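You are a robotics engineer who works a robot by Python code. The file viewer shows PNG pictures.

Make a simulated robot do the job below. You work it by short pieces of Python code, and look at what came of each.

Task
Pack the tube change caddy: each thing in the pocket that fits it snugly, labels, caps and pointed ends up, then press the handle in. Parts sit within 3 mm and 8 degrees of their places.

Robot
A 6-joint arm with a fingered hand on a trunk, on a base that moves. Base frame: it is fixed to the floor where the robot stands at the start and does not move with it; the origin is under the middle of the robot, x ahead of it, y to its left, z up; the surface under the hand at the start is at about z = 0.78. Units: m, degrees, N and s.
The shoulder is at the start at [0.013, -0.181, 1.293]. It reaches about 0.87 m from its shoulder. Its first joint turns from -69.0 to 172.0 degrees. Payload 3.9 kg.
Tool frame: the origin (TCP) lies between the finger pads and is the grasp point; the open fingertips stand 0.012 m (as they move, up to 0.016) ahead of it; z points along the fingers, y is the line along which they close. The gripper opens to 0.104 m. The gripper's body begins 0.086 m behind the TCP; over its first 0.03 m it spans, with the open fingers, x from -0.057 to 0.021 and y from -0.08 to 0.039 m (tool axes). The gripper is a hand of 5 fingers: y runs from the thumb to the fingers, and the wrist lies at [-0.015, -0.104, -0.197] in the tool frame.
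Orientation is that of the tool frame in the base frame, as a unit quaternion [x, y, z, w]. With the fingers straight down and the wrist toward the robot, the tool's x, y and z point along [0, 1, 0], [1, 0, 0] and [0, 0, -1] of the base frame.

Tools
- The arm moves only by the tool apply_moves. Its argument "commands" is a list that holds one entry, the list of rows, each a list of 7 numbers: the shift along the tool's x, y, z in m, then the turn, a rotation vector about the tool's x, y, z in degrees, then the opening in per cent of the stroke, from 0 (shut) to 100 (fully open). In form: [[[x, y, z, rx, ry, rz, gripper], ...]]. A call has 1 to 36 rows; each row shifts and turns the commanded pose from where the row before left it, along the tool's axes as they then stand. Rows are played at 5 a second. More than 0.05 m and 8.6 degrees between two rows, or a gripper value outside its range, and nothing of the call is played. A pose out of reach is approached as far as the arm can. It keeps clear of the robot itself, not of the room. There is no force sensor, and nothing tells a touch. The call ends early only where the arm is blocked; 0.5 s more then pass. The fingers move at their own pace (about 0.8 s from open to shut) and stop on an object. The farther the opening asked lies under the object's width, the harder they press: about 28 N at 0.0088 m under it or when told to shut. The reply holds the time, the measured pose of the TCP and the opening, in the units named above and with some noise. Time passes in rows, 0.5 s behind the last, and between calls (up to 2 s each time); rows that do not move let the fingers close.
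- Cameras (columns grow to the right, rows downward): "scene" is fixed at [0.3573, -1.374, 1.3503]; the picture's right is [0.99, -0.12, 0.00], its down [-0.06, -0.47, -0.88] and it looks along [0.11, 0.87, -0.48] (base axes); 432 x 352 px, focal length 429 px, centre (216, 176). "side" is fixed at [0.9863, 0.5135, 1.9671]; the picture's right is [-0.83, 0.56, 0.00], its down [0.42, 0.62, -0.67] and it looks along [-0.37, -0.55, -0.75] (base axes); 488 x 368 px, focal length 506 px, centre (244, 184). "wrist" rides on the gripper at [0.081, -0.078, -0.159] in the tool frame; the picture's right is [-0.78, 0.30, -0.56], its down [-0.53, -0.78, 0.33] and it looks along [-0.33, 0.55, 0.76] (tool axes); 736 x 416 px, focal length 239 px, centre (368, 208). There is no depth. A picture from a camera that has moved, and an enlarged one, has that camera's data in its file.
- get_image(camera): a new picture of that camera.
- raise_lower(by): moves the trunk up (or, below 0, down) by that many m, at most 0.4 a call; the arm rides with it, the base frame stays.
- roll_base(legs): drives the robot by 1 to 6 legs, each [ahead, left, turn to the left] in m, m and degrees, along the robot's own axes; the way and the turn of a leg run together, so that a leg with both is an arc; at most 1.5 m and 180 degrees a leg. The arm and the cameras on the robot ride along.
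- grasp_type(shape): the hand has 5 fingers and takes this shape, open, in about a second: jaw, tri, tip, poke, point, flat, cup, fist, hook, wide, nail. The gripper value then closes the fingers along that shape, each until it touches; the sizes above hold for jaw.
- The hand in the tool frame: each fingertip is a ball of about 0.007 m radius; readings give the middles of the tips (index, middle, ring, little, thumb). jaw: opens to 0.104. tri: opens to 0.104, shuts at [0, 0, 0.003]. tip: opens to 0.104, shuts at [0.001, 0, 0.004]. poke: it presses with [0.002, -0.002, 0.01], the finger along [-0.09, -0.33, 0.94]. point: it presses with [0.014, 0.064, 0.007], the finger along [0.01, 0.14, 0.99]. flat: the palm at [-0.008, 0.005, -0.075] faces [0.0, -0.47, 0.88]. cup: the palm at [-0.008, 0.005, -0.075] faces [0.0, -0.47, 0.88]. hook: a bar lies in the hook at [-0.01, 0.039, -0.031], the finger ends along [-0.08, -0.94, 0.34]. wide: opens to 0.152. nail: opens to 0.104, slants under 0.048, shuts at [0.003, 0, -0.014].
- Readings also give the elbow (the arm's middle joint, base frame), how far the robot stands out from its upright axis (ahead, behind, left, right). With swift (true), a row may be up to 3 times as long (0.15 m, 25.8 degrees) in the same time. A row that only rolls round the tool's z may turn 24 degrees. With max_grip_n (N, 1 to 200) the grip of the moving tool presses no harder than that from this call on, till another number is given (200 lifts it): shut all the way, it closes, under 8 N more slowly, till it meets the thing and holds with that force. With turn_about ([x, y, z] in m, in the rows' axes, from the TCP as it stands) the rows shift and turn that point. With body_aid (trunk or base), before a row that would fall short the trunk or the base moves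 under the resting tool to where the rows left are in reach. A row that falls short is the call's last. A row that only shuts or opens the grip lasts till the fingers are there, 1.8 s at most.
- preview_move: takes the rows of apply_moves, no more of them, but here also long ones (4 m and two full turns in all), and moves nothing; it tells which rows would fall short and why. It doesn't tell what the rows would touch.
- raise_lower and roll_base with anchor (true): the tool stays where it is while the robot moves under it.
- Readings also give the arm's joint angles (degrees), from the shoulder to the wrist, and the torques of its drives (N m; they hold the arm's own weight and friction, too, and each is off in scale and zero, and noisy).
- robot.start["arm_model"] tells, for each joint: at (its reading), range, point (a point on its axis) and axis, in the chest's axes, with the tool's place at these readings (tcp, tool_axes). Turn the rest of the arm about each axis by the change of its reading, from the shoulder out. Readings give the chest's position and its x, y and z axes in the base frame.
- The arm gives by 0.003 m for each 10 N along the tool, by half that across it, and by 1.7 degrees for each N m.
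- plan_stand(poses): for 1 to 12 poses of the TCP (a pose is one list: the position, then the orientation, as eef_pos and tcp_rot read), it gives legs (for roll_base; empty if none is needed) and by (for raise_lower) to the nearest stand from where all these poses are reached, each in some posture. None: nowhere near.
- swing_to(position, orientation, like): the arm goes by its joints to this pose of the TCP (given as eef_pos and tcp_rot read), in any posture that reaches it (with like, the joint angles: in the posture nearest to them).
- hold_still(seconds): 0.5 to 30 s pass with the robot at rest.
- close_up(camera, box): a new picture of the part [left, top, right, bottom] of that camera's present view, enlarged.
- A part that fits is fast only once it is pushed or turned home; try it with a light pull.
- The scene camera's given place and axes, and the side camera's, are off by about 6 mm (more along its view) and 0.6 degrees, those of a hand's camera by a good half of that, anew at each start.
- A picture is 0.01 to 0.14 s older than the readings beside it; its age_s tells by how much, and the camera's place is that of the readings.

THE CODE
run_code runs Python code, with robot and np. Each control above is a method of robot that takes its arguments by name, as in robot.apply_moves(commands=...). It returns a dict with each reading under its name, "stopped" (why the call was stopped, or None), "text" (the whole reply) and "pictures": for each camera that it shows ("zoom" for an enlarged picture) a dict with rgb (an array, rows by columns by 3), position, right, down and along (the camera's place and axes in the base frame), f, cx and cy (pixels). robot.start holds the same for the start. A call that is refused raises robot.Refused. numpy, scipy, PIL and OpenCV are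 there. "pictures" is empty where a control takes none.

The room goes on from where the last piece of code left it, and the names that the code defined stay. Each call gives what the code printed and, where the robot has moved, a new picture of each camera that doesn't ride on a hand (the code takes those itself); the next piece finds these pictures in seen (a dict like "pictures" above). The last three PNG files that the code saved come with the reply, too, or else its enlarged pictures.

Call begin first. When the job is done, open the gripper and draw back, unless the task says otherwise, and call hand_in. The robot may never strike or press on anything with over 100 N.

Request:
begin()

```text
The code runs in /workdir/runs/start0.
time_s: 0.0
eef_pos: [0.4843, -0.1573, 1.0981]
tcp_rot: [0.705, 0.709, 0.002, -0.002]
gripper_width: 0.1037
shape: jaw
fingertips: [[0.006, 0.0573, 0.0033], [-0.0114, 0.0591, 0.0036], [-0.0283, 0.0596, -0.0002], [-0.0431, 0.0573, -0.0194], [-0.0001, -0.0593, 0.002]]
joint angles: [35.3, 13.9, 0.0, 118.6, -164.3, 115.4, -172.7]
joint torques: [13.39, 1.39, 0.2, 4.89, 0.1, -0.71, -0.01]
elbow: [0.2211, -0.2609, 1.0454]
trunk travel left (down, up): [-0.396, 0.061]
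robot x, y, heading: [0.0002, -0.0004, 0.2]
stands out: [0.56, 0.284, 0.284, 0.322]
chest position: [-0.0259, -0.003, 1.2931]
chest axes: [[0.9999, 0.0, -0.0122], [0.0, 1.0, 0.0023], [0.0122, -0.0023, 0.9999]]
at 0 s; pictures: scene, side
```

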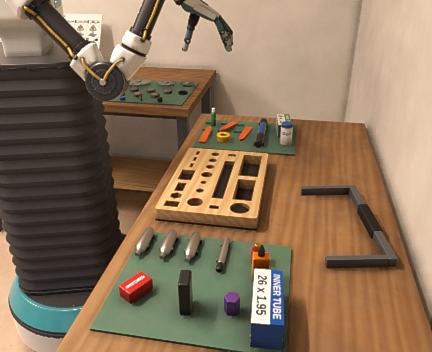

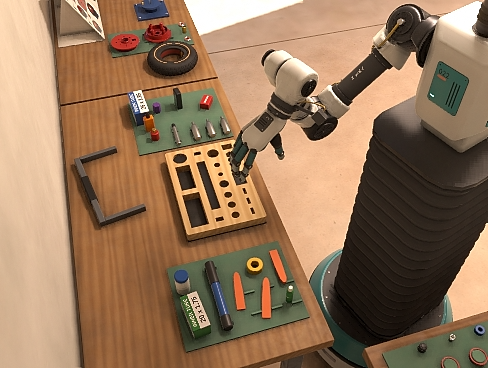

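```python
import json
print(robot.start.keys())
print(robot.start['arm_model'])
from PIL import Image
def save(p,name,s=1):
    im=Image.fromarray(np.asarray(p['rgb']).astype(np.uint8))
    if s!=1: im=im.resize((int(im.width*s),int(im.height*s)),Image.LANCZOS)
    im.save(name)
r=robot.get_image(camera='wrist'); print(r['text']); save(r['pictures']['wrist'],'w.png',2)
r=robot.close_up(camera='side',box=[120,75,260,170]); print(r['text'], {k:v for k,v in r['pictures']['zoom'].items() if k!='rgb'}, r['pictures']['zoom']['rgb'].shape);save(r['pictures']['zoom'],'a.png')
r=robot.close_up(camera='side',box=[150,130,290,250]);save(r['pictures']['zoom'],'b.png')
```

```text
dict_keys(['stopped', 'text', 'time_s', 'eef_pos', 'tcp_rot', 'gripper_width', 'shape', 'fingertips', 'joint angles', 'joint torques', 'elbow', 'trunk travel left (down, up)', 'robot x, y, heading', 'stands out', 'chest position', 'chest axes', 'pictures', 'arm_model'])
{'at': [35.32, 13.88, 0.0, 118.62, -164.31, 115.36, -172.68], 'range': [[-66.0, 170.0], [-23.0, 147.0], [0.0, 0.0], [2.0, 144.0], [-164.0, 164.0], [-115.0, 115.0], [-172.0, 172.0]], 'point': [[0.0386, -0.1086, 0.0013], [0.0386, -0.1783, 0.0015], [0.0944, -0.2023, -0.077], [0.249, -0.2583, -0.243], [0.3187, -0.2533, -0.1694], [0.4042, -0.168, 0.0086], [0.4378, -0.1678, -0.0349]], 'axis': [[0.0, -1.0, 0.0023], [-0.8153, -0.0013, -0.579], [0.0, 0.0, 0.0], [-0.139, -0.9703, 0.1979], [0.4464, 0.117, 0.8871], [-0.1052, 0.9914, -0.0778], [0.6118, 0.0029, -0.791]], 'slides': [False, False, False, False, False, False, False], 'tcp': [0.511, -0.1525, -0.1873], 'tool_axes': [[-0.0044, 1.0, 0.0002], [0.9999, 0.0044, 0.0125], [0.0125, 0.0003, -0.9999]]}
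taken
3.49 times; it has an f, cx and cy of its own {'position': array([0.9863, 0.5135, 1.9671]), 'right': array([-0.8268,  0.5625,  0.    ]), 'down': array([ 0.4198,  0.617 , -0.6656]), 'along': array([-0.3744, -0.5503, -0.7463]), 'f': 1762.2, 'cx': 432.2, 'cy': 398.4, 'age_s': 0.114} (368, 488, 3)
at 0 s; pictures: w.png, a.png, b.png
```

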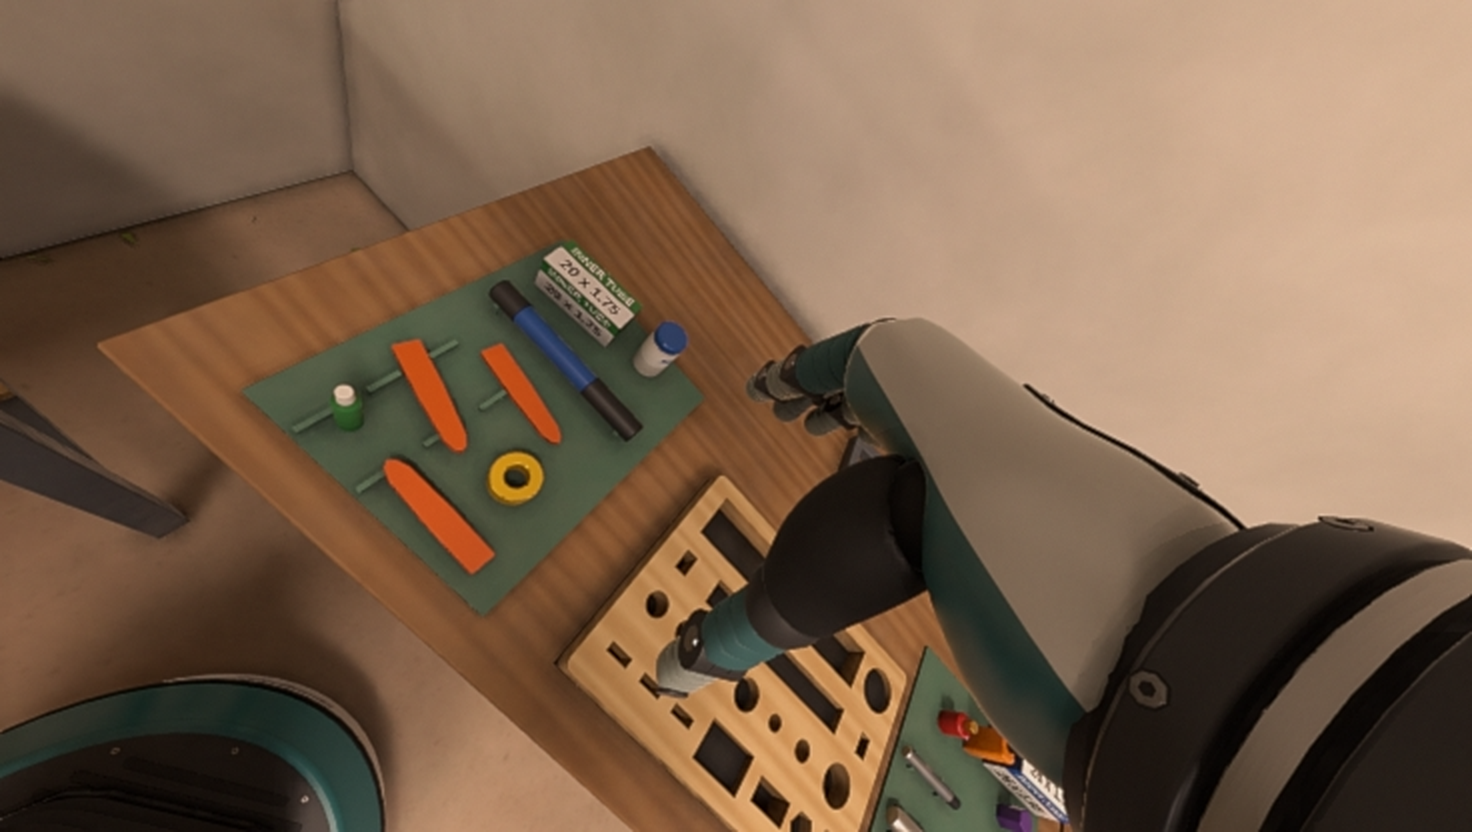

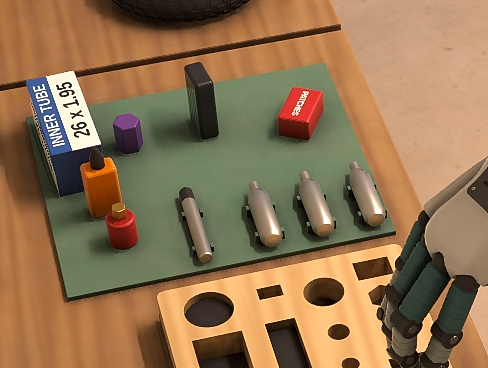

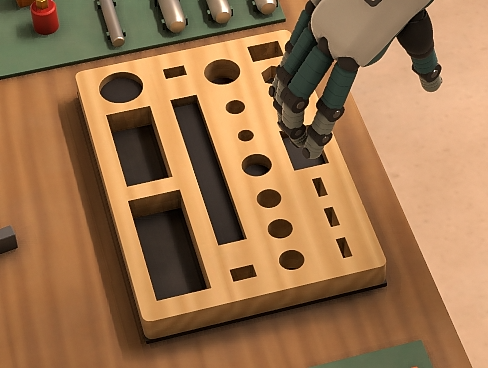

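```python
def zoom(cam,box,name=None,s=2):
    r=robot.close_up(camera=cam,box=box); p=r['pictures']['zoom']
    if name: save(p,name,s)
    return p
Z={}
Z['sideL']=zoom('side',[160,235,320,355],'a.png')
Z['sideH']=zoom('side',[55,135,175,235],'b.png')
Z['sceneR']=zoom('scene',[105,215,300,352],'c.png')
```

```text
at 0 s; pictures: a.png, b.png, c.png
```

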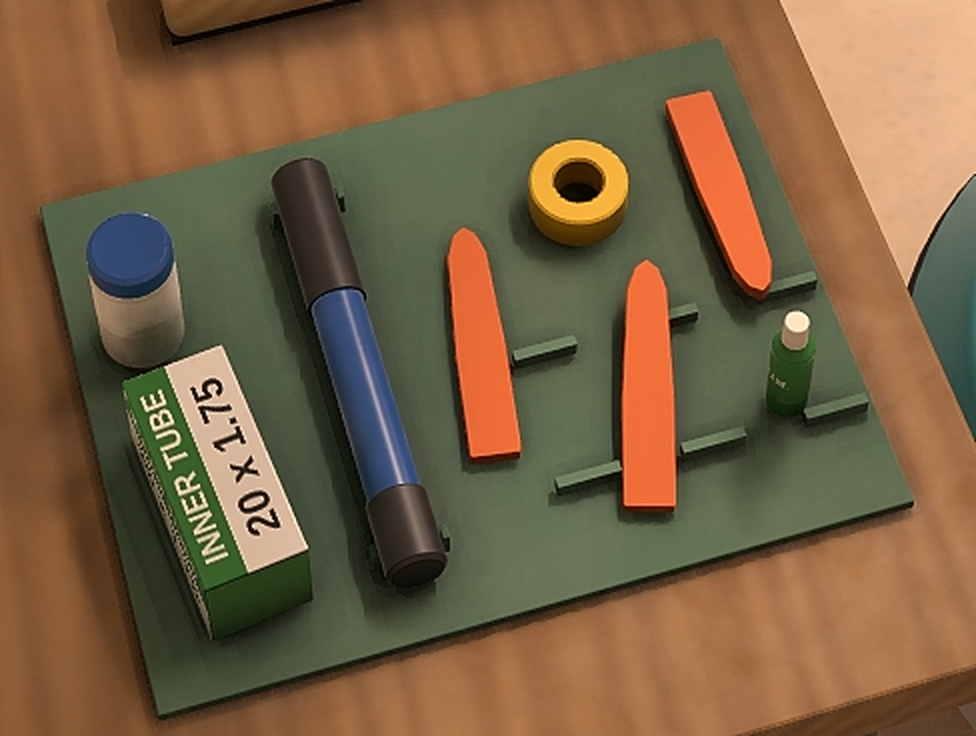

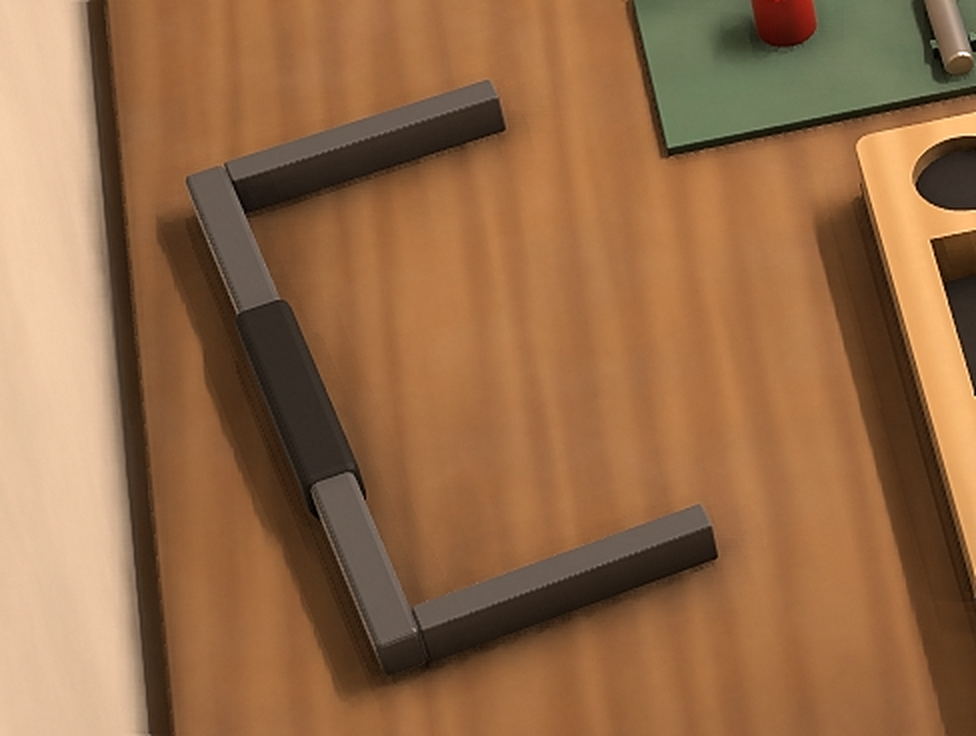

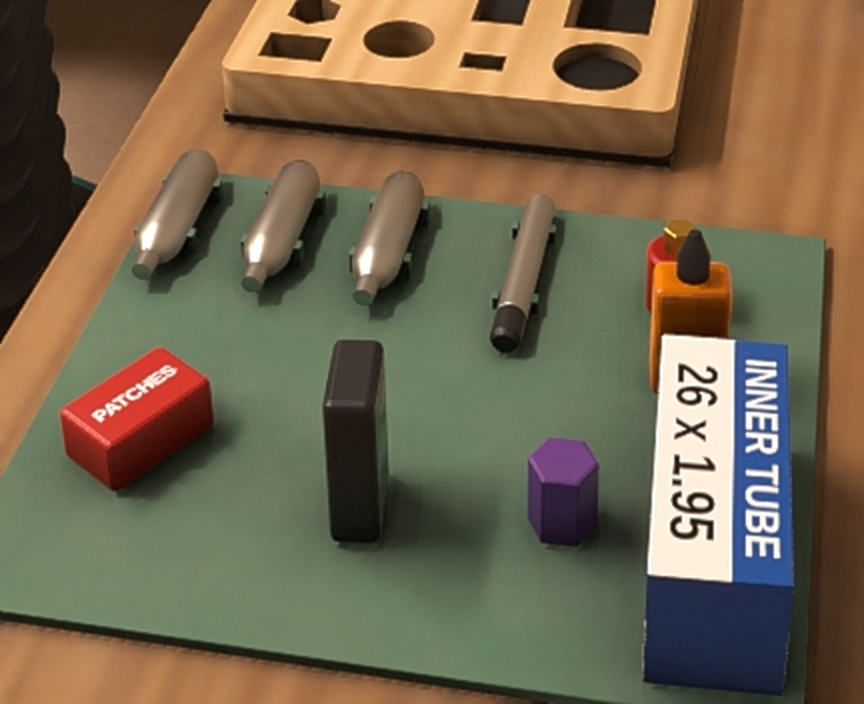

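```python
Z['sceneC']=zoom('scene',[150,135,275,237],'a.png')
Z['sceneL']=zoom('scene',[190,85,305,170],'b.png')
Z['sceneH']=zoom('scene',[285,170,410,280],'c.png')
```

```text
at 0 s; pictures: a.png, b.png, c.png
```

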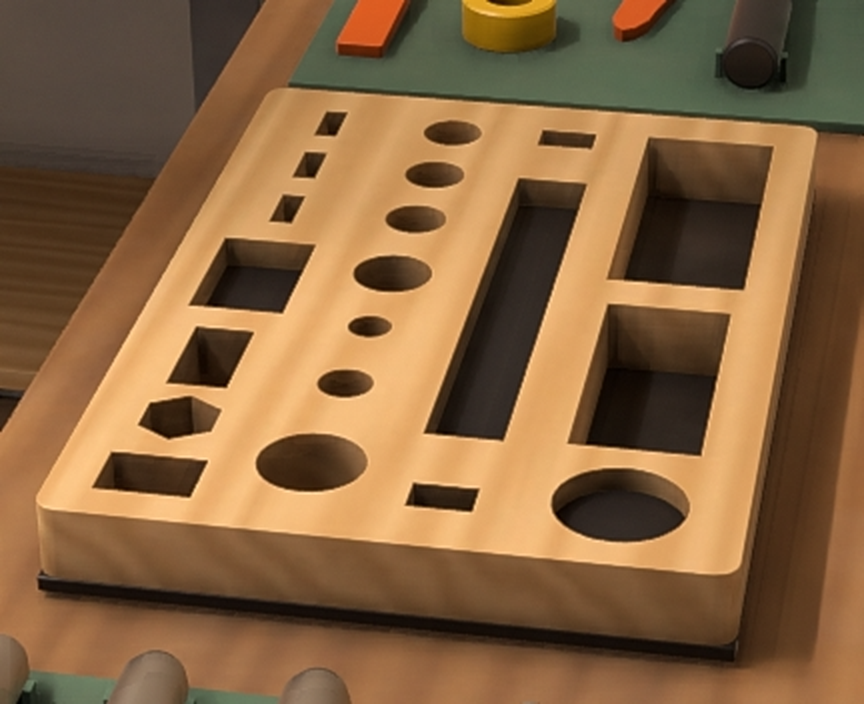

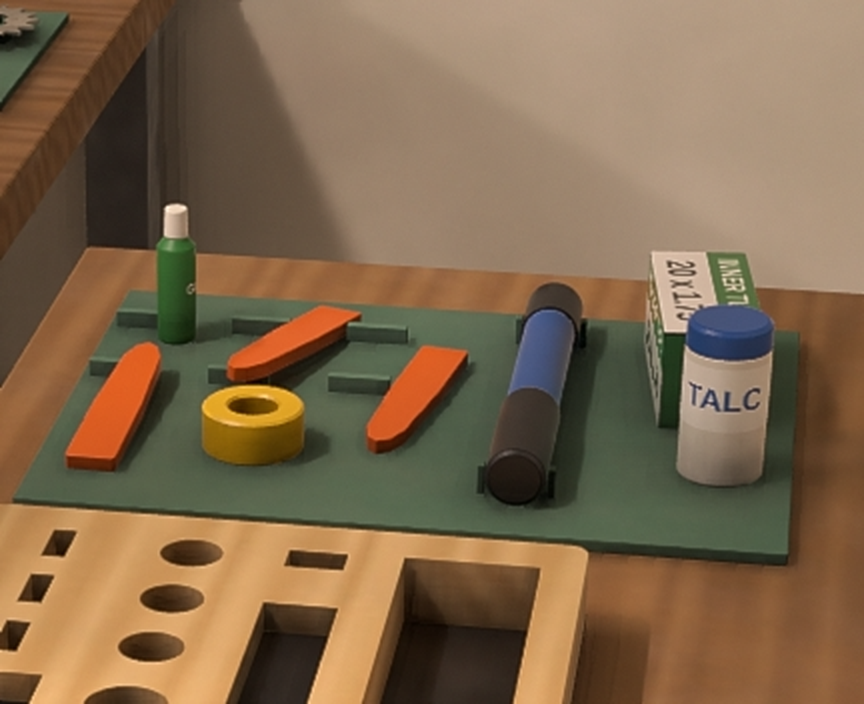

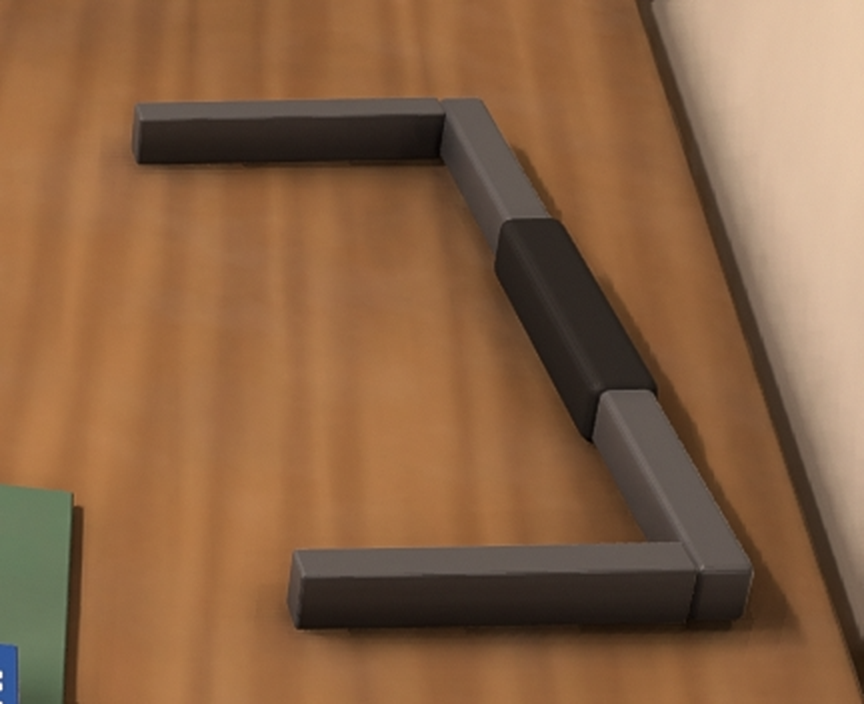

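```python
import time, cv2
from scipy.spatial.transform import Rotation as Rot
from scipy.optimize import least_squares
np.set_printoptions(precision=4,suppress=True,linewidth=160)
def ray(p,u,v,s=1):
    u=(u+0.5)/s-0.5; v=(v+0.5)/s-0.5
    d=np.array(p['along'])+np.array(p['right'])*(u-p['cx'])/p['f']+np.array(p['down'])*(v-p['cy'])/p['f']
    return np.array(p['position']),d/np.linalg.norm(d)
def onz(p,u,v,z,s=1):
    o,d=ray(p,u,v,s); return o+d*(z-o[2])/d[2]
def tri(rays):
    A=np.zeros((3,3));b=np.zeros(3)
    for o,d in rays:
        M=np.eye(3)-np.outer(d,d);A+=M;b+=M@o
    X=np.linalg.solve(A,b)
    return X,[round(float(np.linalg.norm(np.cross(X-o,d))),4) for o,d in rays]
def proj(p,X):
    X=np.atleast_2d(X)-np.array(p['position'])
    z=X@np.array(p['along'])
    return np.c_[p['cx']+p['f']*(X@np.array(p['right']))/z,p['cy']+p['f']*(X@np.array(p['down']))/z]
Z['sideC']=zoom('side',[150,130,290,250])
# caddy holes
for n,a,b in [('tape',(620,505),(121,87)),('talc',(311,462),(222,71)),('co2a',(452,132),(291,259)),('sockL',(567,139),(243,272)),('sockR',(442,496),(175,72))]:
    print(n,tri([ray(Z['sceneC'],*a,2),ray(Z['sideC'],*b,1)]))
print('handle',tri([ray(Z['sceneH'],137,104,2),ray(Z['sideH'],709,526,2)]),tri([ray(Z['sceneH'],303,579,2),ray(Z['sideH'],490,80,2)]))
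print('mat',tri([ray(Z['sceneL'],786,553,2),ray(Z['sideL'],42,206,2)]),tri([ray(Z['sceneL'],130,291,2),ray(Z['sideL'],912,501,2)]))
r=robot.hold_still(seconds=0.5); print(r['text'])
```

```text
tape (array([ 0.5142, -0.5469,  0.8098]), [0.0002, 0.0002])
talc (array([ 0.4137, -0.5075,  0.81  ]), [0.0003, 0.0003])
co2a (array([ 0.4935, -0.2549,  0.8111]), [0.0004, 0.0004])
sockL (array([ 0.5401, -0.2674,  0.8112]), [0.0001, 0.0001])
sockR (array([ 0.4557, -0.5342,  0.8099]), [0.0001, 0.0001])
handle (array([ 0.6943, -0.4423,  0.7963]), [0.0006, 0.0006]) (array([ 0.6581, -0.7341,  0.7945]), [0.0013, 0.0013])
mat (array([ 0.7407, -0.224 ,  0.7817]), [0.0007, 0.0007]) (array([0.5075, 0.1069, 0.7801]), [0.0004, 0.0004])
time_s: 0.5
eef_pos: [0.4844, -0.1574, 1.0983]
tcp_rot: [0.706, 0.709, 0.001, -0.003]
gripper_width: 0.1037
shape: jaw
fingertips: [[0.006, 0.0573, 0.0033], [-0.0114, 0.0591, 0.0036], [-0.0283, 0.0596, -0.0002], [-0.0431, 0.0573, -0.0194], [-0.0001, -0.0593, 0.002]]
joint angles: [35.4, 13.9, 0.0, 118.5, -164.2, 115.4, -172.6]
joint torques: [13.39, 1.28, -0.47, 4.73, 0.2, -0.64, -0.08]
elbow: [0.2206, -0.2595, 1.0484]
trunk travel left (down, up): [-0.396, 0.061]
robot x, y, heading: [0.0002, -0.0004, 0.2]
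stands out: [0.561, 0.284, 0.284, 0.322]
chest position: [-0.0259, -0.003, 1.2931]
chest axes: [[0.9999, 0.0, -0.0122], [0.0, 1.0, 0.0023], [0.0122, -0.0023, 0.9999]]
at 1 s; pictures: scene, side, 011_zoom.png
```

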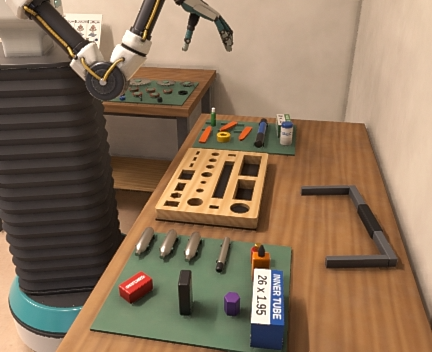

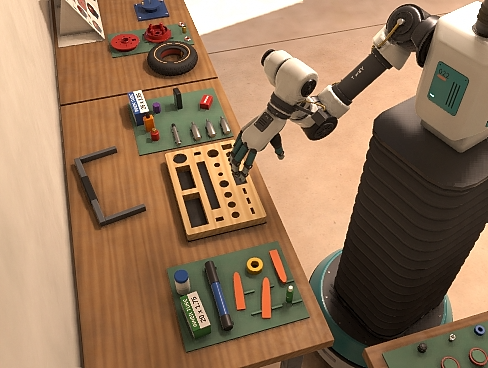

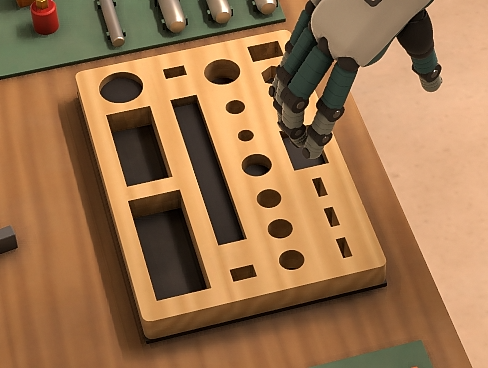

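```python
lib = r'''
import numpy as np, cv2, time
from PIL import Image, ImageDraw
from scipy.spatial.transform import Rotation as Rot
from scipy.optimize import least_squares
AM=robot.start['arm_model']
JI=[0,1,3,4,5,6]
Q0=np.array(AM['at'])[JI]; PT=np.array(AM['point'])[JI]; AX=np.array(AM['axis'])[JI]; AX=AX/np.linalg.norm(AX,axis=1)[:,None]
QR=np.array(AM['range'])[JI]
def orth(R):
    U,_,Vt=np.linalg.svd(R); return U@Vt
R0=orth(np.array(AM['tool_axes']).T); P0=np.array(AM['tcp'])
def rod(a,t):
    K=np.array([[0,-a[2],a[1]],[a[2],0,-a[0]],[-a[1],a[0],0]]); return np.eye(3)+np.sin(t)*K+(1-np.cos(t))*K@K
def fk_c(q,full=False):
    R=np.eye(3);t=np.zeros(3);pts=[];axs=[]
    for i in range(6):
        pts.append(R@PT[i]+t);axs.append(R@AX[i])
        Ri=rod(AX[i],np.radians(q[i]-Q0[i]))
        t=R@(PT[i]-Ri@PT[i])+t; R=R@Ri
    if full: return R@P0+t,R@R0,np.array(pts),np.array(axs)
    return R@P0+t,R@R0
ST={'r':robot.start,'g':100.0}
def chest(r=None):
    r=r or ST['r']; return np.array(r['chest position']),orth(np.array(r['chest axes']).T)
def curq(): return np.array(ST['r']['joint angles'])[JI]
def pose(r=None):
    r=r or ST['r']; return np.array(r['eef_pos']),Rot.from_quat(r['tcp_rot']).as_matrix()
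def ik(p,R,q0,ch=None,it=60):
    cp,cR=ch or chest(); pc=cR.T@(np.array(p)-cp); Rc=cR.T@R
    q=np.array(q0,float)
    for k in range(it):
        pp,RR,pts,axs=fk_c(q,True)
        e=np.r_[pc-pp,0.3*Rot.from_matrix(Rc@RR.T).as_rotvec()]
        if np.linalg.norm(e)<2e-5: break
        J=np.r_[np.cross(axs,pp-pts).T,0.3*axs.T]
        dq=np.degrees(J.T@np.linalg.solve(J@J.T+1e-5*np.eye(6),e))
        m=np.abs(dq).max()
        if m>20: dq*=20/m
        q=q+dq
    q=(q+180)%360-180
    return q,np.linalg.norm(e)
def margin(q): return float(np.min(np.r_[q-QR[:,0],QR[:,1]-q]))
SEEDS=[np.array([a,b,90,c,d,e]) for a,b in [(30,20),(60,70)] for c,d,e in [(-150,80,-150),(0,-60,0),(90,60,90),(-90,60,-90),(90,-60,-90),(-90,-60,90),(0,60,0)]]
def iks(p,R,ch=None):
    out=[]
    for s in SEEDS:
        q,e=ik(p,R,s,ch)
        if e<1e-3 and not any(np.abs(q-o).max()<2 for o in out): out.append(q)
    return sorted(out,key=lambda q:-margin(q))
def Rz(a): return rod([0,0,1],np.radians(a))
def Ry(a): return rod([0,1,0],np.radians(a))
def Rx(a): return rod([1,0,0],np.radians(a))
RD=np.array([[0,1,0],[1,0,0],[0,0,-1.]])
def ori(yaw,roll=0,pitch=0):
    # yaw: heading of tool y; roll: about tool y ; pitch: about tool x
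    return Rz(yaw)@RD@Ry(roll)@Rx(pitch)
'''
open('lib.py','w').write(lib); exec(lib)
ST['r']=r
cp,cR=chest(); p,R=fk_c(curq()); print(cp+cR@p, pose()[0]); print(cR@R); print(pose()[1])
print(fk_c(curq(),True)[2])
for yaw in [-90,-60,-17.5,30,72.5,110,162]:
    print(yaw,[ (np.round(q).tolist(),round(margin(q))) for q in iks([0.5,-0.4,0.85],ori(yaw))[:3]])
```

```text
[ 0.4829 -0.155   1.0994] [ 0.4844 -0.1574  1.0983]
[[-0.0043  1.     -0.0013]
 [ 1.      0.0043  0.0042]
 [ 0.0042 -0.0012 -1.    ]]
[[-0.0042  1.     -0.0028]
 [ 1.      0.0042  0.0056]
 [ 0.0057 -0.0028 -1.    ]]
[[ 0.0386 -0.1086  0.0013]
 [ 0.0386 -0.1783  0.0015]
 [ 0.2493 -0.2584 -0.2427]
 [ 0.3191 -0.2535 -0.1691]
 [ 0.4046 -0.1682  0.0089]
 [ 0.4382 -0.1679 -0.0347]]
-90 [([27.0, 8.0, 68.0, -30.0, -92.0, 85.0], 23), ([27.0, 23.0, 78.0, 164.0, 99.0, -103.0], 0), ([-81.0, 162.0, 63.0, -64.0, 42.0, -56.0], -15)]
-60 [([18.0, 12.0, 82.0, -20.0, -80.0, 59.0], 35), ([-76.0, 152.0, 95.0, 45.0, -36.0, 165.0], -10), ([18.0, 30.0, 87.0, 178.0, 84.0, -124.0], -14)]
-17.5 [([11.0, 24.0, 92.0, 12.0, -66.0, 19.0], 47), ([11.0, 41.0, 82.0, -149.0, 59.0, -165.0], 7), ([-76.0, 138.0, 85.0, -19.0, -19.0, 174.0], -10)]
30 [([19.0, 41.0, 60.0, -111.0, 63.0, 122.0], 50), ([17.0, 35.0, 83.0, 55.0, -70.0, -36.0], 45), ([-77.0, 141.0, 85.0, 91.0, 27.0, 23.0], -11)]
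72.5 [([43.0, 36.0, 26.0, -118.0, 87.0, 69.0], 24), ([38.0, 31.0, 53.0, 61.0, -94.0, -87.0], 21), ([75.0, 28.0, -13.0, 45.0, -76.0, -116.0], -15)]
110 []
162 []
at 1 s; pictures: none, as the robot has not moved
```

```python
lib2=r'''
def ortho(p,z,c,ang,w,h,res):
    # top view: picture up = +X of frame turned by ang, picture left = +Y
    ex=np.array([np.cos(np.radians(ang)),np.sin(np.radians(ang)),0]);ey=np.array([-ex[1],ex[0],0])
    W=int(round(w/res));H=int(round(h/res))
    uu,vv=np.meshgrid(np.arange(W),np.arange(H))
    X=np.array([c[0],c[1],z])+(-(vv-H/2)*res)[...,None]*ex+(-(uu-W/2)*res)[...,None]*ey
    uv=proj(p,X.reshape(-1,3)).reshape(H,W,2).astype(np.float32)
    return cv2.remap(np.asarray(p['rgb']).astype(np.uint8),uv[...,0],uv[...,1],cv2.INTER_CUBIC)
'''
exec(lib2)
ps=robot.start['pictures']['side']
A=-17.55
def toT(X): return Rz(-A)@np.array(X)
def frT(X): return Rz(A)@np.array(X)
for n,(u,v) in dict(far1=(63,120),far2=(82,360),near1=(222,85),near2=(333,347),corner2=(175,368)).items():
    print(n,toT(onz(ps,u,v,0.778)))
print('other table',onz(ps,364,349,0.778),onz(ps,487,315,0.778))
im=ortho(ps,0.78,frT([0.65,-0.2,0]),A,1.5,0.9,0.001); Image.fromarray(im).save('a.png')
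```

```text
far1 [ 1.0098 -0.7053  0.778 ]
far2 [1.0172 0.2026 0.778 ]
near1 [ 0.4162 -0.7383  0.778 ]
near2 [0.4259 0.3458 0.778 ]
corner2 [0.8068 0.286  0.778 ]
other table [0.4511 0.2477 0.778 ] [0.1282 0.3582 0.778 ]
at 1 s; pictures: a.png
```

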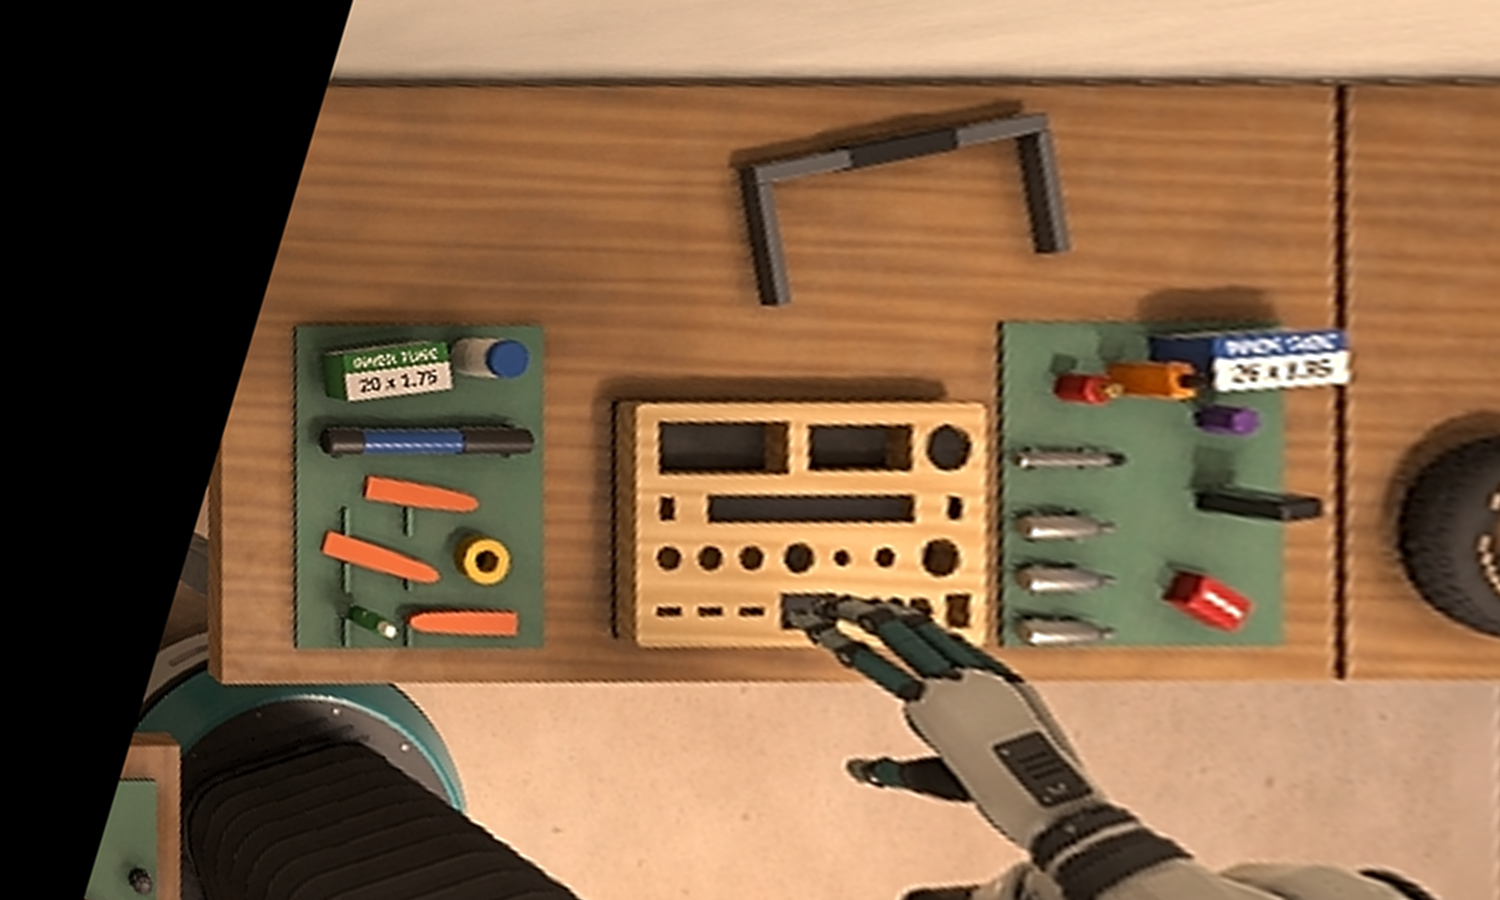

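```python
lib3=r'''
def q7(q): return [float(q[0]),float(q[1]),0.0]+[float(x) for x in q[2:]]
def upd(r):
    if 'eef_pos' in r: ST['r']=r
    if r.get('stopped'): print('STOPPED:',r['stopped'])
    return r
def swing(p,R,like=None):
    kw=dict(position=[float(x) for x in p],orientation=[float(x) for x in Rot.from_matrix(R).as_quat()])
    if like is not None: kw['like']=q7(like)
    r=upd(robot.swing_to(**kw)); ST['cmd']=(np.array(p,float),R.copy()); return r
def status():
    p,R=pose(); print('t',ST['r']['time_s'],'T-pos',toT(p),'w',ST['r']['gripper_width'],'q',curq(),'base',ST['r']['robot x, y, heading'],'trunk',ST['r']['trunk travel left (down, up)'])
'''
exec(lib3)
for p,yaw,pit in [([0.5,-0.25,1.05],-17.5,0),([0.55,-0.25,1.1],-17.5,-20),([0.55,-0.25,1.1],-17.5,20)]:
    R=ori(yaw,0,pit); print(R[:,2],[ (np.round(q).tolist(),round(margin(q))) for q in iks(p,R)[:3]])
```

```text
[ 0.  0. -1.] [([29.0, -2.0, 114.0, -13.0, -106.0, 10.0], 9), ([29.0, 28.0, 113.0, -162.0, 105.0, -158.0], 2), ([-41.0, 153.0, 123.0, 31.0, -30.0, 139.0], -6)]
[ 0.3262 -0.1028 -0.9397] [([29.0, -7.0, 115.0, -20.0, -87.0, 8.0], 16), ([-41.0, 155.0, 122.0, 15.0, -46.0, 154.0], -8), ([29.0, 25.0, 117.0, -172.0, 91.0, -159.0], -8)]
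[-0.3262  0.1028 -0.9397] [([53.0, 20.0, 83.0, -167.0, 119.0, -169.0], -4), ([53.0, 2.0, 85.0, -4.0, -121.0, 14.0], -6), ([-45.0, 178.0, 88.0, 168.0, -30.0, 25.0], -31)]
at 1 s; pictures: none, as the robot has not moved
```

```python
p=[0.55,-0.25,1.1];R=ori(-17.5,0,-20)
try:
    r=swing(p,R,iks(p,R)[0]); print(r['text'])
    r=robot.get_image(camera='wrist'); save(r['pictures']['wrist'],'w.png',2)
except robot.Refused as e: print('refused',e)
```

```text
time_s: 10.5
eef_pos: [0.549, -0.2498, 1.0994]
tcp_rot: [0.793, 0.585, 0.104, 0.139]
gripper_width: 0.1037
shape: jaw
fingertips: [[0.006, 0.0573, 0.0033], [-0.0114, 0.0591, 0.0036], [-0.0283, 0.0596, -0.0002], [-0.0431, 0.0573, -0.0194], [-0.0001, -0.0593, 0.002]]
joint angles: [29.1, -6.9, 0.0, 115.0, -20.6, -86.9, 7.3]
joint torques: [13.81, -1.61, 0.22, 5.84, -0.89, 0.9, -0.07]
elbow: [0.1973, -0.1402, 1.0199]
trunk travel left (down, up): [-0.396, 0.061]
robot x, y, heading: [0.0002, -0.0004, 0.2]
stands out: [0.617, 0.284, 0.284, 0.314]
chest position: [-0.0253, -0.0029, 1.2936]
chest axes: [[0.9999, 0.0, -0.012], [0.0, 1.0, 0.0019], [0.012, -0.0019, 0.9999]]
at 11 s; pictures: scene, side, w.png
```

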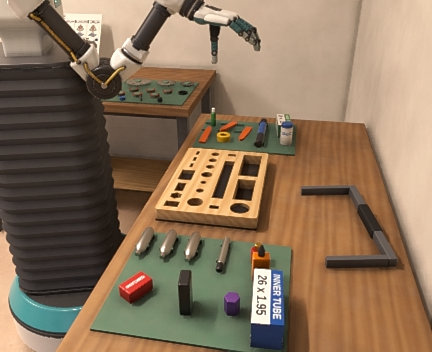

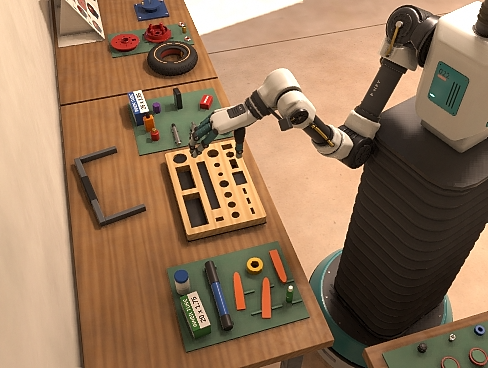

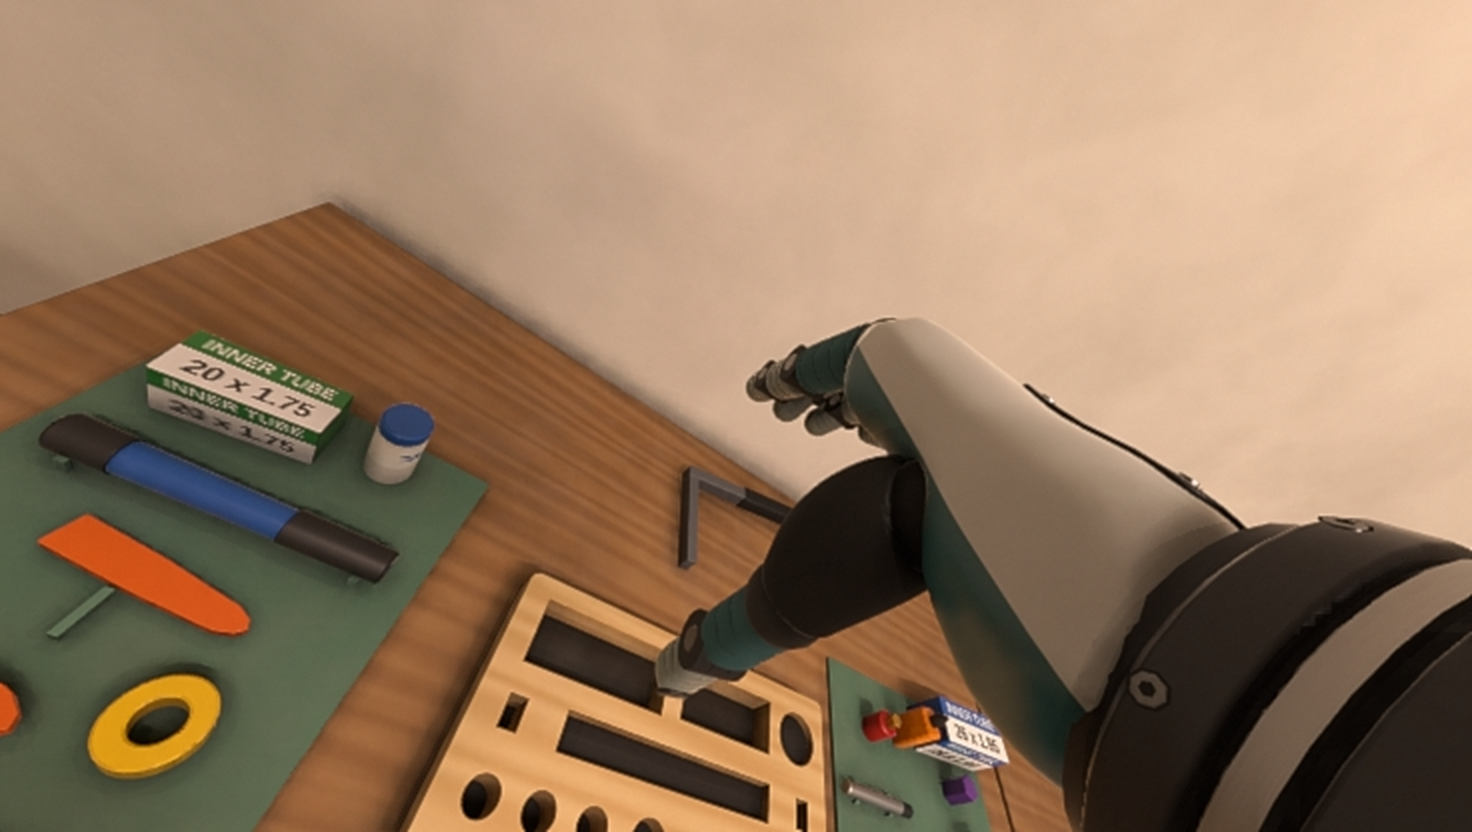

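```python
lib4=r'''
from scipy.spatial.transform import Slerp
RT=Rz(A)
def oriT(yaw=0,roll=0,pitch=0): return RT@ori(yaw,roll,pitch)
def rows_between(p0,Ra,p1,Rb,g0,g1,step,astep,nmin=1):
    rv=Rot.from_matrix(Ra.T@Rb).as_rotvec()
    n=max(nmin,int(np.ceil(np.linalg.norm(p1-p0)/step-1e-9)),int(np.ceil(np.degrees(np.linalg.norm(rv))/astep-1e-9)))
    rows=[];R=Ra.copy();dR=Rot.from_rotvec(rv/n).as_matrix();ps=[]
    for i in range(n):
        rows.append([float(x) for x in np.r_[R.T@(p1-p0)/n,np.degrees(rv)/n,g0+(g1-g0)*(i+1)/n]]);R=R@dR
        ps.append((p0+(p1-p0)*(i+1)/n,R.copy()))
    return rows,ps
def path_margin(ps,q=None,ch=None):
    q=curq() if q is None else q; m=1e9; jump=0
    for p,R in ps:
        q2,e=ik(p,R,q,ch)
        if e>1e-3: return -999,q,jump
        jump=max(jump,np.abs(q2-q).max()); q=q2; m=min(m,margin(q))
    return m,q,jump
def move(p=None,R=None,g=None,step=0.03,astep=6,check=True,nmin=1,**kw):
    # p in the base frame
    p0,Ra=ST['cmd']; p=p0 if p is None else np.array(p,float); R=Ra if R is None else R
    g1=ST['g'] if g is None else float(g)
    rows,ps=rows_between(p0,Ra,p,R,g1,g1,step,astep,nmin)
    if check:
        m,q,j=path_margin(ps)
        if m<0 or j>30: raise RuntimeError('path bad: margin %.1f jump %.1f q %s'%(m,j,q))
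        if len(rows)>1:
            pv=robot.preview_move(commands=[rows[:36]]); ST['pv']=pv
    ST['g']=g1
    for i in range(0,len(rows),36):
        r=upd(robot.apply_moves(commands=[rows[i:i+36]],**kw))
        if r.get('stopped'):
            ST['cmd']=pose(); return r
    ST['cmd']=(p.copy(),R.copy())
    pm,Rm=pose()
    if np.linalg.norm(pm-p)>0.006: print('WARN off by',toT(pm-p))
    return r
def moveT(p=None,R=None,**kw): return move(None if p is None else frT(p),R,**kw)
def err():
    pm,Rm=pose();p,R=ST['cmd']; return toT(pm-p)*1000,np.degrees(RT.T@Rot.from_matrix(Rm@R.T).as_rotvec())
def avgpose(n=4):
    P=[];Rs=[]
    for i in range(n):
        r=upd(robot.hold_still(seconds=0.5));p,R=pose();P.append(p);Rs.append(R)
    return np.mean(P,0),orth(np.mean(Rs,0))
def hires(cam,box,s):
    # mosaic of enlarged pictures, s times
    W,H={'wrist':(736,416),'scene':(432,352),'side':(488,368)}[cam]
    f0={'wrist':239.,'scene':429.,'side':506.}[cam]
    l,t,rr,b=box; tw,th=W/s,H/s
    nx=int(np.ceil((rr-l)/(tw-2)-1e-6));ny=int(np.ceil((b-t)/(th-2)-1e-6))
    tiles=[]
    for j in range(ny):
        for i in range(nx):
            x0=min(max(0,l+(i*(rr-l-tw)/(nx-1) if nx>1 else (rr-l-tw)/2)),W-tw); y0=min(max(0,t+(j*(b-t-th)/(ny-1) if ny>1 else (b-t-th)/2)),H-th)
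            tiles.append(robot.close_up(camera=cam,box=[x0,y0,x0+tw,y0+th])['pictures']['zoom'])
    f=tiles[0]['f']; k=f/f0
    cx=(W/2-l)*k;cy=(H/2-t)*k; OW=int((rr-l)*k);OH=int((b-t)*k)
    cx=tiles[0]['cx']+round(cx-tiles[0]['cx']); cy=tiles[0]['cy']+round(cy-tiles[0]['cy'])
    acc=np.zeros((OH,OW,3),np.float32);wt=np.zeros((OH,OW),np.float32)
    for T in tiles:
        a=f/T['f']; M=np.array([[a,0,cx-a*T['cx']],[0,a,cy-a*T['cy']]])
        w=np.zeros((H,W),np.float32)+1e-4; w[2:-2,2:-2]=1
        wi=cv2.warpAffine(w,M,(OW,OH),flags=cv2.INTER_NEAREST)
        acc+=cv2.warpAffine(np.asarray(T['rgb']).astype(np.float32),M,(OW,OH),flags=cv2.INTER_CUBIC,borderMode=cv2.BORDER_REPLICATE)*wi[...,None]; wt+=wi
    out={k_:np.mean([T[k_] for T in tiles],0) for k_ in ['position','right','down','along']}
    out.update(rgb=np.clip(acc/np.maximum(wt,1e-9)[...,None],0,255).astype(np.uint8),f=f,cx=cx,cy=cy,cam=cam,tiles=[{k_:v for k_,v in T.items() if k_!='rgb'} for T in tiles])
    return out
'''
exec(lib4)
r=moveT([0.52,-0.30,0.93],oriT(0)); status(); print(err()); print(ST['pv']['text'], ST['pv'].keys())
h=hires('wrist',[0,0,460,416],4); save(h,'w.png',0.7)
for T in h['tiles'][:6]: print(T)
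```

```text
t 13.7 T-pos [ 0.5209 -0.3009  0.9274] w 0.1037 q [-17.6  61.9 117.5  29.2 -59.6  50.3] base [0.0002, -0.0004, 0.2] trunk [-0.396, 0.061]
(array([ 0.8899, -0.9394, -2.6   ]), array([ 0.1172, -0.228 , -0.1087]))
every row is in reach
fingertips at the last pose, as now bent (base frame): [[0.463, -0.454, 0.927], [0.458, -0.471, 0.926], [0.453, -0.487, 0.93], [0.447, -0.501, 0.949], [0.349, -0.425, 0.928]] dict_keys(['stopped', 'text', 'every row is in reach', 'fingertips at the last pose, as now bent (base frame)', 'pictures'])
{'position': array([ 0.3556, -0.342 ,  1.0856]), 'right': array([ 0.0451, -0.8287,  0.5579]), 'down': array([-0.9004, -0.2756, -0.3366]), 'along': array([ 0.4327, -0.4872, -0.7586]), 'f': 956.7, 'cx': 1472.0, 'cy': 832.0, 'age_s': 0.122}
{'position': array([ 0.3556, -0.342 ,  1.0856]), 'right': array([ 0.0451, -0.8287,  0.5579]), 'down': array([-0.9004, -0.2756, -0.3366]), 'along': array([ 0.4327, -0.4872, -0.7586]), 'f': 956.7, 'cx': 920.0, 'cy': 832.0, 'age_s': 0.122}
{'position': array([ 0.3556, -0.342 ,  1.0856]), 'right': array([ 0.0451, -0.8287,  0.5579]), 'down': array([-0.9004, -0.2756, -0.3366]), 'along': array([ 0.4327, -0.4872, -0.7586]), 'f': 956.7, 'cx': 368.0, 'cy': 832.0, 'age_s': 0.122}
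{'position': array([ 0.3556, -0.342 ,  1.0856]), 'right': array([ 0.0451, -0.8287,  0.5579]), 'down': array([-0.9004, -0.2756, -0.3366]), 'along': array([ 0.4327, -0.4872, -0.7586]), 'f': 956.7, 'cx': 1472.0, 'cy': 520.0, 'age_s': 0.122}
{'position': array([ 0.3556, -0.342 ,  1.0856]), 'right': array([ 0.0451, -0.8287,  0.5579]), 'down': array([-0.9004, -0.2756, -0.3366]), 'along': array([ 0.4327, -0.4872, -0.7586]), 'f': 956.7, 'cx': 920.0, 'cy': 520.0, 'age_s': 0.122}
{'position': array([ 0.3556, -0.342 ,  1.0856]), 'right': array([ 0.0451, -0.8287,  0.5579]), 'down': array([-0.9004, -0.2756, -0.3366]), 'along': array([ 0.4327, -0.4872, -0.7586]), 'f': 956.7, 'cx': 368.0, 'cy': 520.0, 'age_s': 0.122}
at 14 s; pictures: scene, side, w.png
```

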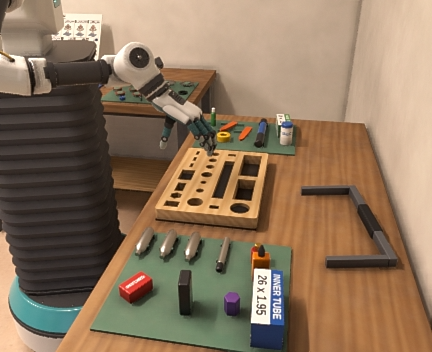

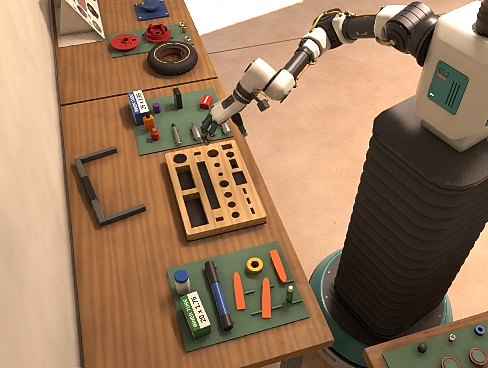

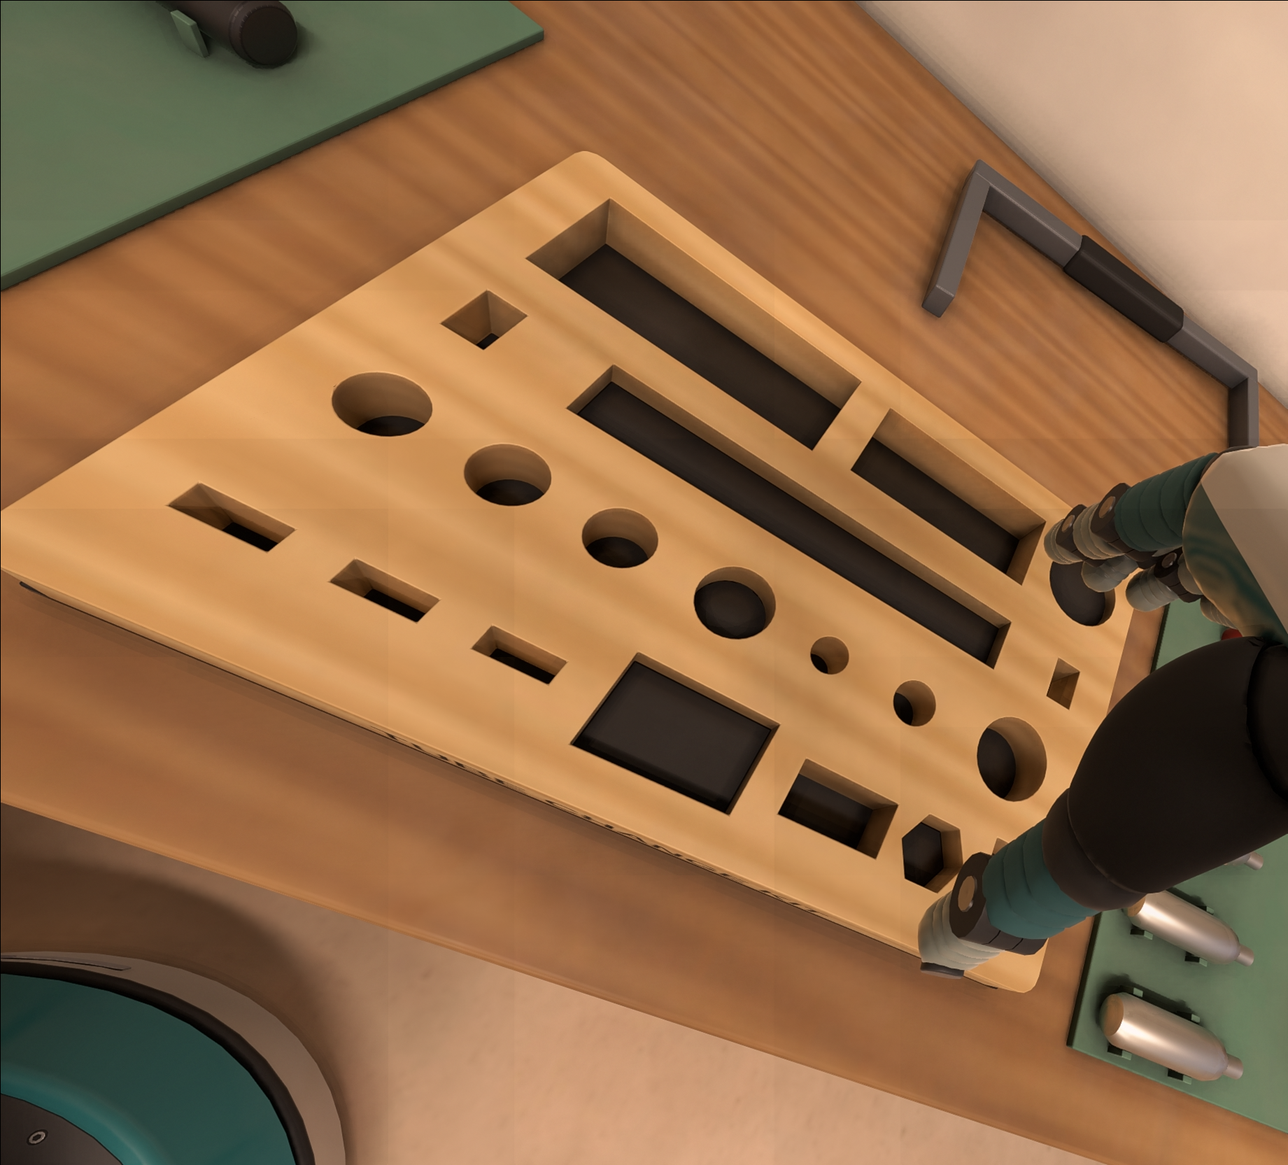

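```python
lib5=r'''
def ray(p,u,v,s=1):
    u=(u+0.5)/s; v=(v+0.5)/s
    d=np.array(p['along'])+np.array(p['right'])*(u-p['cx'])/p['f']+np.array(p['down'])*(v-p['cy'])/p['f']
    return np.array(p['position']),d/np.linalg.norm(d)
def proj(p,X):
    X=np.atleast_2d(X)-np.array(p['position'])
    z=X@np.array(p['along'])
    return np.c_[p['cx']+p['f']*(X@np.array(p['right']))/z,p['cy']+p['f']*(X@np.array(p['down']))/z]-0.5
def camR(p): return orth(np.c_[p['right'],p['down'],p['along']])
'''
exec(lib5)
Ms=[]
for i in range(12):
    r=upd(robot.hold_still(seconds=0.5)); w=robot.get_image(camera='wrist')['pictures']['wrist']
    p,R=pose(); Ms.append((R.T@(w['position']-p),R.T@camR(w)))
    print(err(),w['position'],w['along'],R.T@(w['position']-p))
CM0=(np.mean([m[0] for m in Ms],0),orth(np.mean([m[1] for m in Ms],0))); print(CM0)
```

```text
(array([ 0.8899, -0.9394, -2.4   ]), array([-0.1784, -0.4374, -0.0162])) [ 0.3553 -0.3419  1.0856] [ 0.4335 -0.4876 -0.7579] [ 0.0816 -0.0778 -0.1589]
(array([ 0.7946, -0.9695, -2.5   ]), array([-0.1784, -0.4374, -0.0162])) [ 0.3553 -0.3419  1.0856] [ 0.4335 -0.4876 -0.7579] [ 0.0816 -0.0777 -0.159 ]
(array([ 0.7946, -0.9695, -2.5   ]), array([-0.1784, -0.4374, -0.0162])) [ 0.3553 -0.3419  1.0856] [ 0.4335 -0.4876 -0.7579] [ 0.0816 -0.0777 -0.159 ]
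(array([ 0.8899, -0.9394, -2.4   ]), array([-0.1784, -0.4374, -0.0162])) [ 0.3553 -0.3419  1.0856] [ 0.4336 -0.4876 -0.7579] [ 0.0816 -0.0778 -0.1589]
(array([ 0.7946, -0.9695, -2.5   ]), array([-0.1784, -0.4374, -0.0162])) [ 0.3553 -0.3419  1.0856] [ 0.4335 -0.4875 -0.7579] [ 0.0816 -0.0777 -0.159 ]
(array([ 0.7946, -0.9695, -2.5   ]), array([-0.1784, -0.4374, -0.0162])) [ 0.3553 -0.3419  1.0856] [ 0.4335 -0.4876 -0.7579] [ 0.0816 -0.0777 -0.159 ]
(array([ 0.7946, -0.9695, -2.5   ]), array([-0.1784, -0.4374, -0.0162])) [ 0.3553 -0.3419  1.0856] [ 0.4335 -0.4876 -0.7579] [ 0.0816 -0.0777 -0.159 ]
(array([ 0.7946, -0.9695, -2.5   ]), array([-0.1784, -0.4374, -0.0162])) [ 0.3553 -0.3419  1.0856] [ 0.4335 -0.4876 -0.7579] [ 0.0816 -0.0777 -0.159 ]
(array([ 0.8899, -0.9394, -2.4   ]), array([-0.1784, -0.4374, -0.0162])) [ 0.3553 -0.3419  1.0856] [ 0.4336 -0.4876 -0.7579] [ 0.0816 -0.0778 -0.1589]
(array([ 0.7946, -0.9695, -2.4   ]), array([-0.1784, -0.4374, -0.0162])) [ 0.3553 -0.3419  1.0856] [ 0.4335 -0.4876 -0.7579] [ 0.0816 -0.0778 -0.1589]
(array([ 0.7946, -0.9695, -2.5   ]), array([-0.1784, -0.4374, -0.0162])) [ 0.3553 -0.3419  1.0856] [ 0.4335 -0.4876 -0.7579] [ 0.0816 -0.0777 -0.159 ]
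(array([ 0.7946, -0.9695, -2.5   ]), array([-0.1784, -0.4374, -0.0162])) [ 0.3553 -0.3419  1.0856] [ 0.4335 -0.4876 -0.7579] [ 0.0816 -0.0777 -0.159 ]
(array([ 0.0816, -0.0778, -0.1589]), array([[-0.7774, -0.5345, -0.3317],
       [ 0.2977, -0.777 ,  0.5547],
       [-0.5542,  0.3324,  0.7631]]))
at 20 s; pictures: scene, side
```

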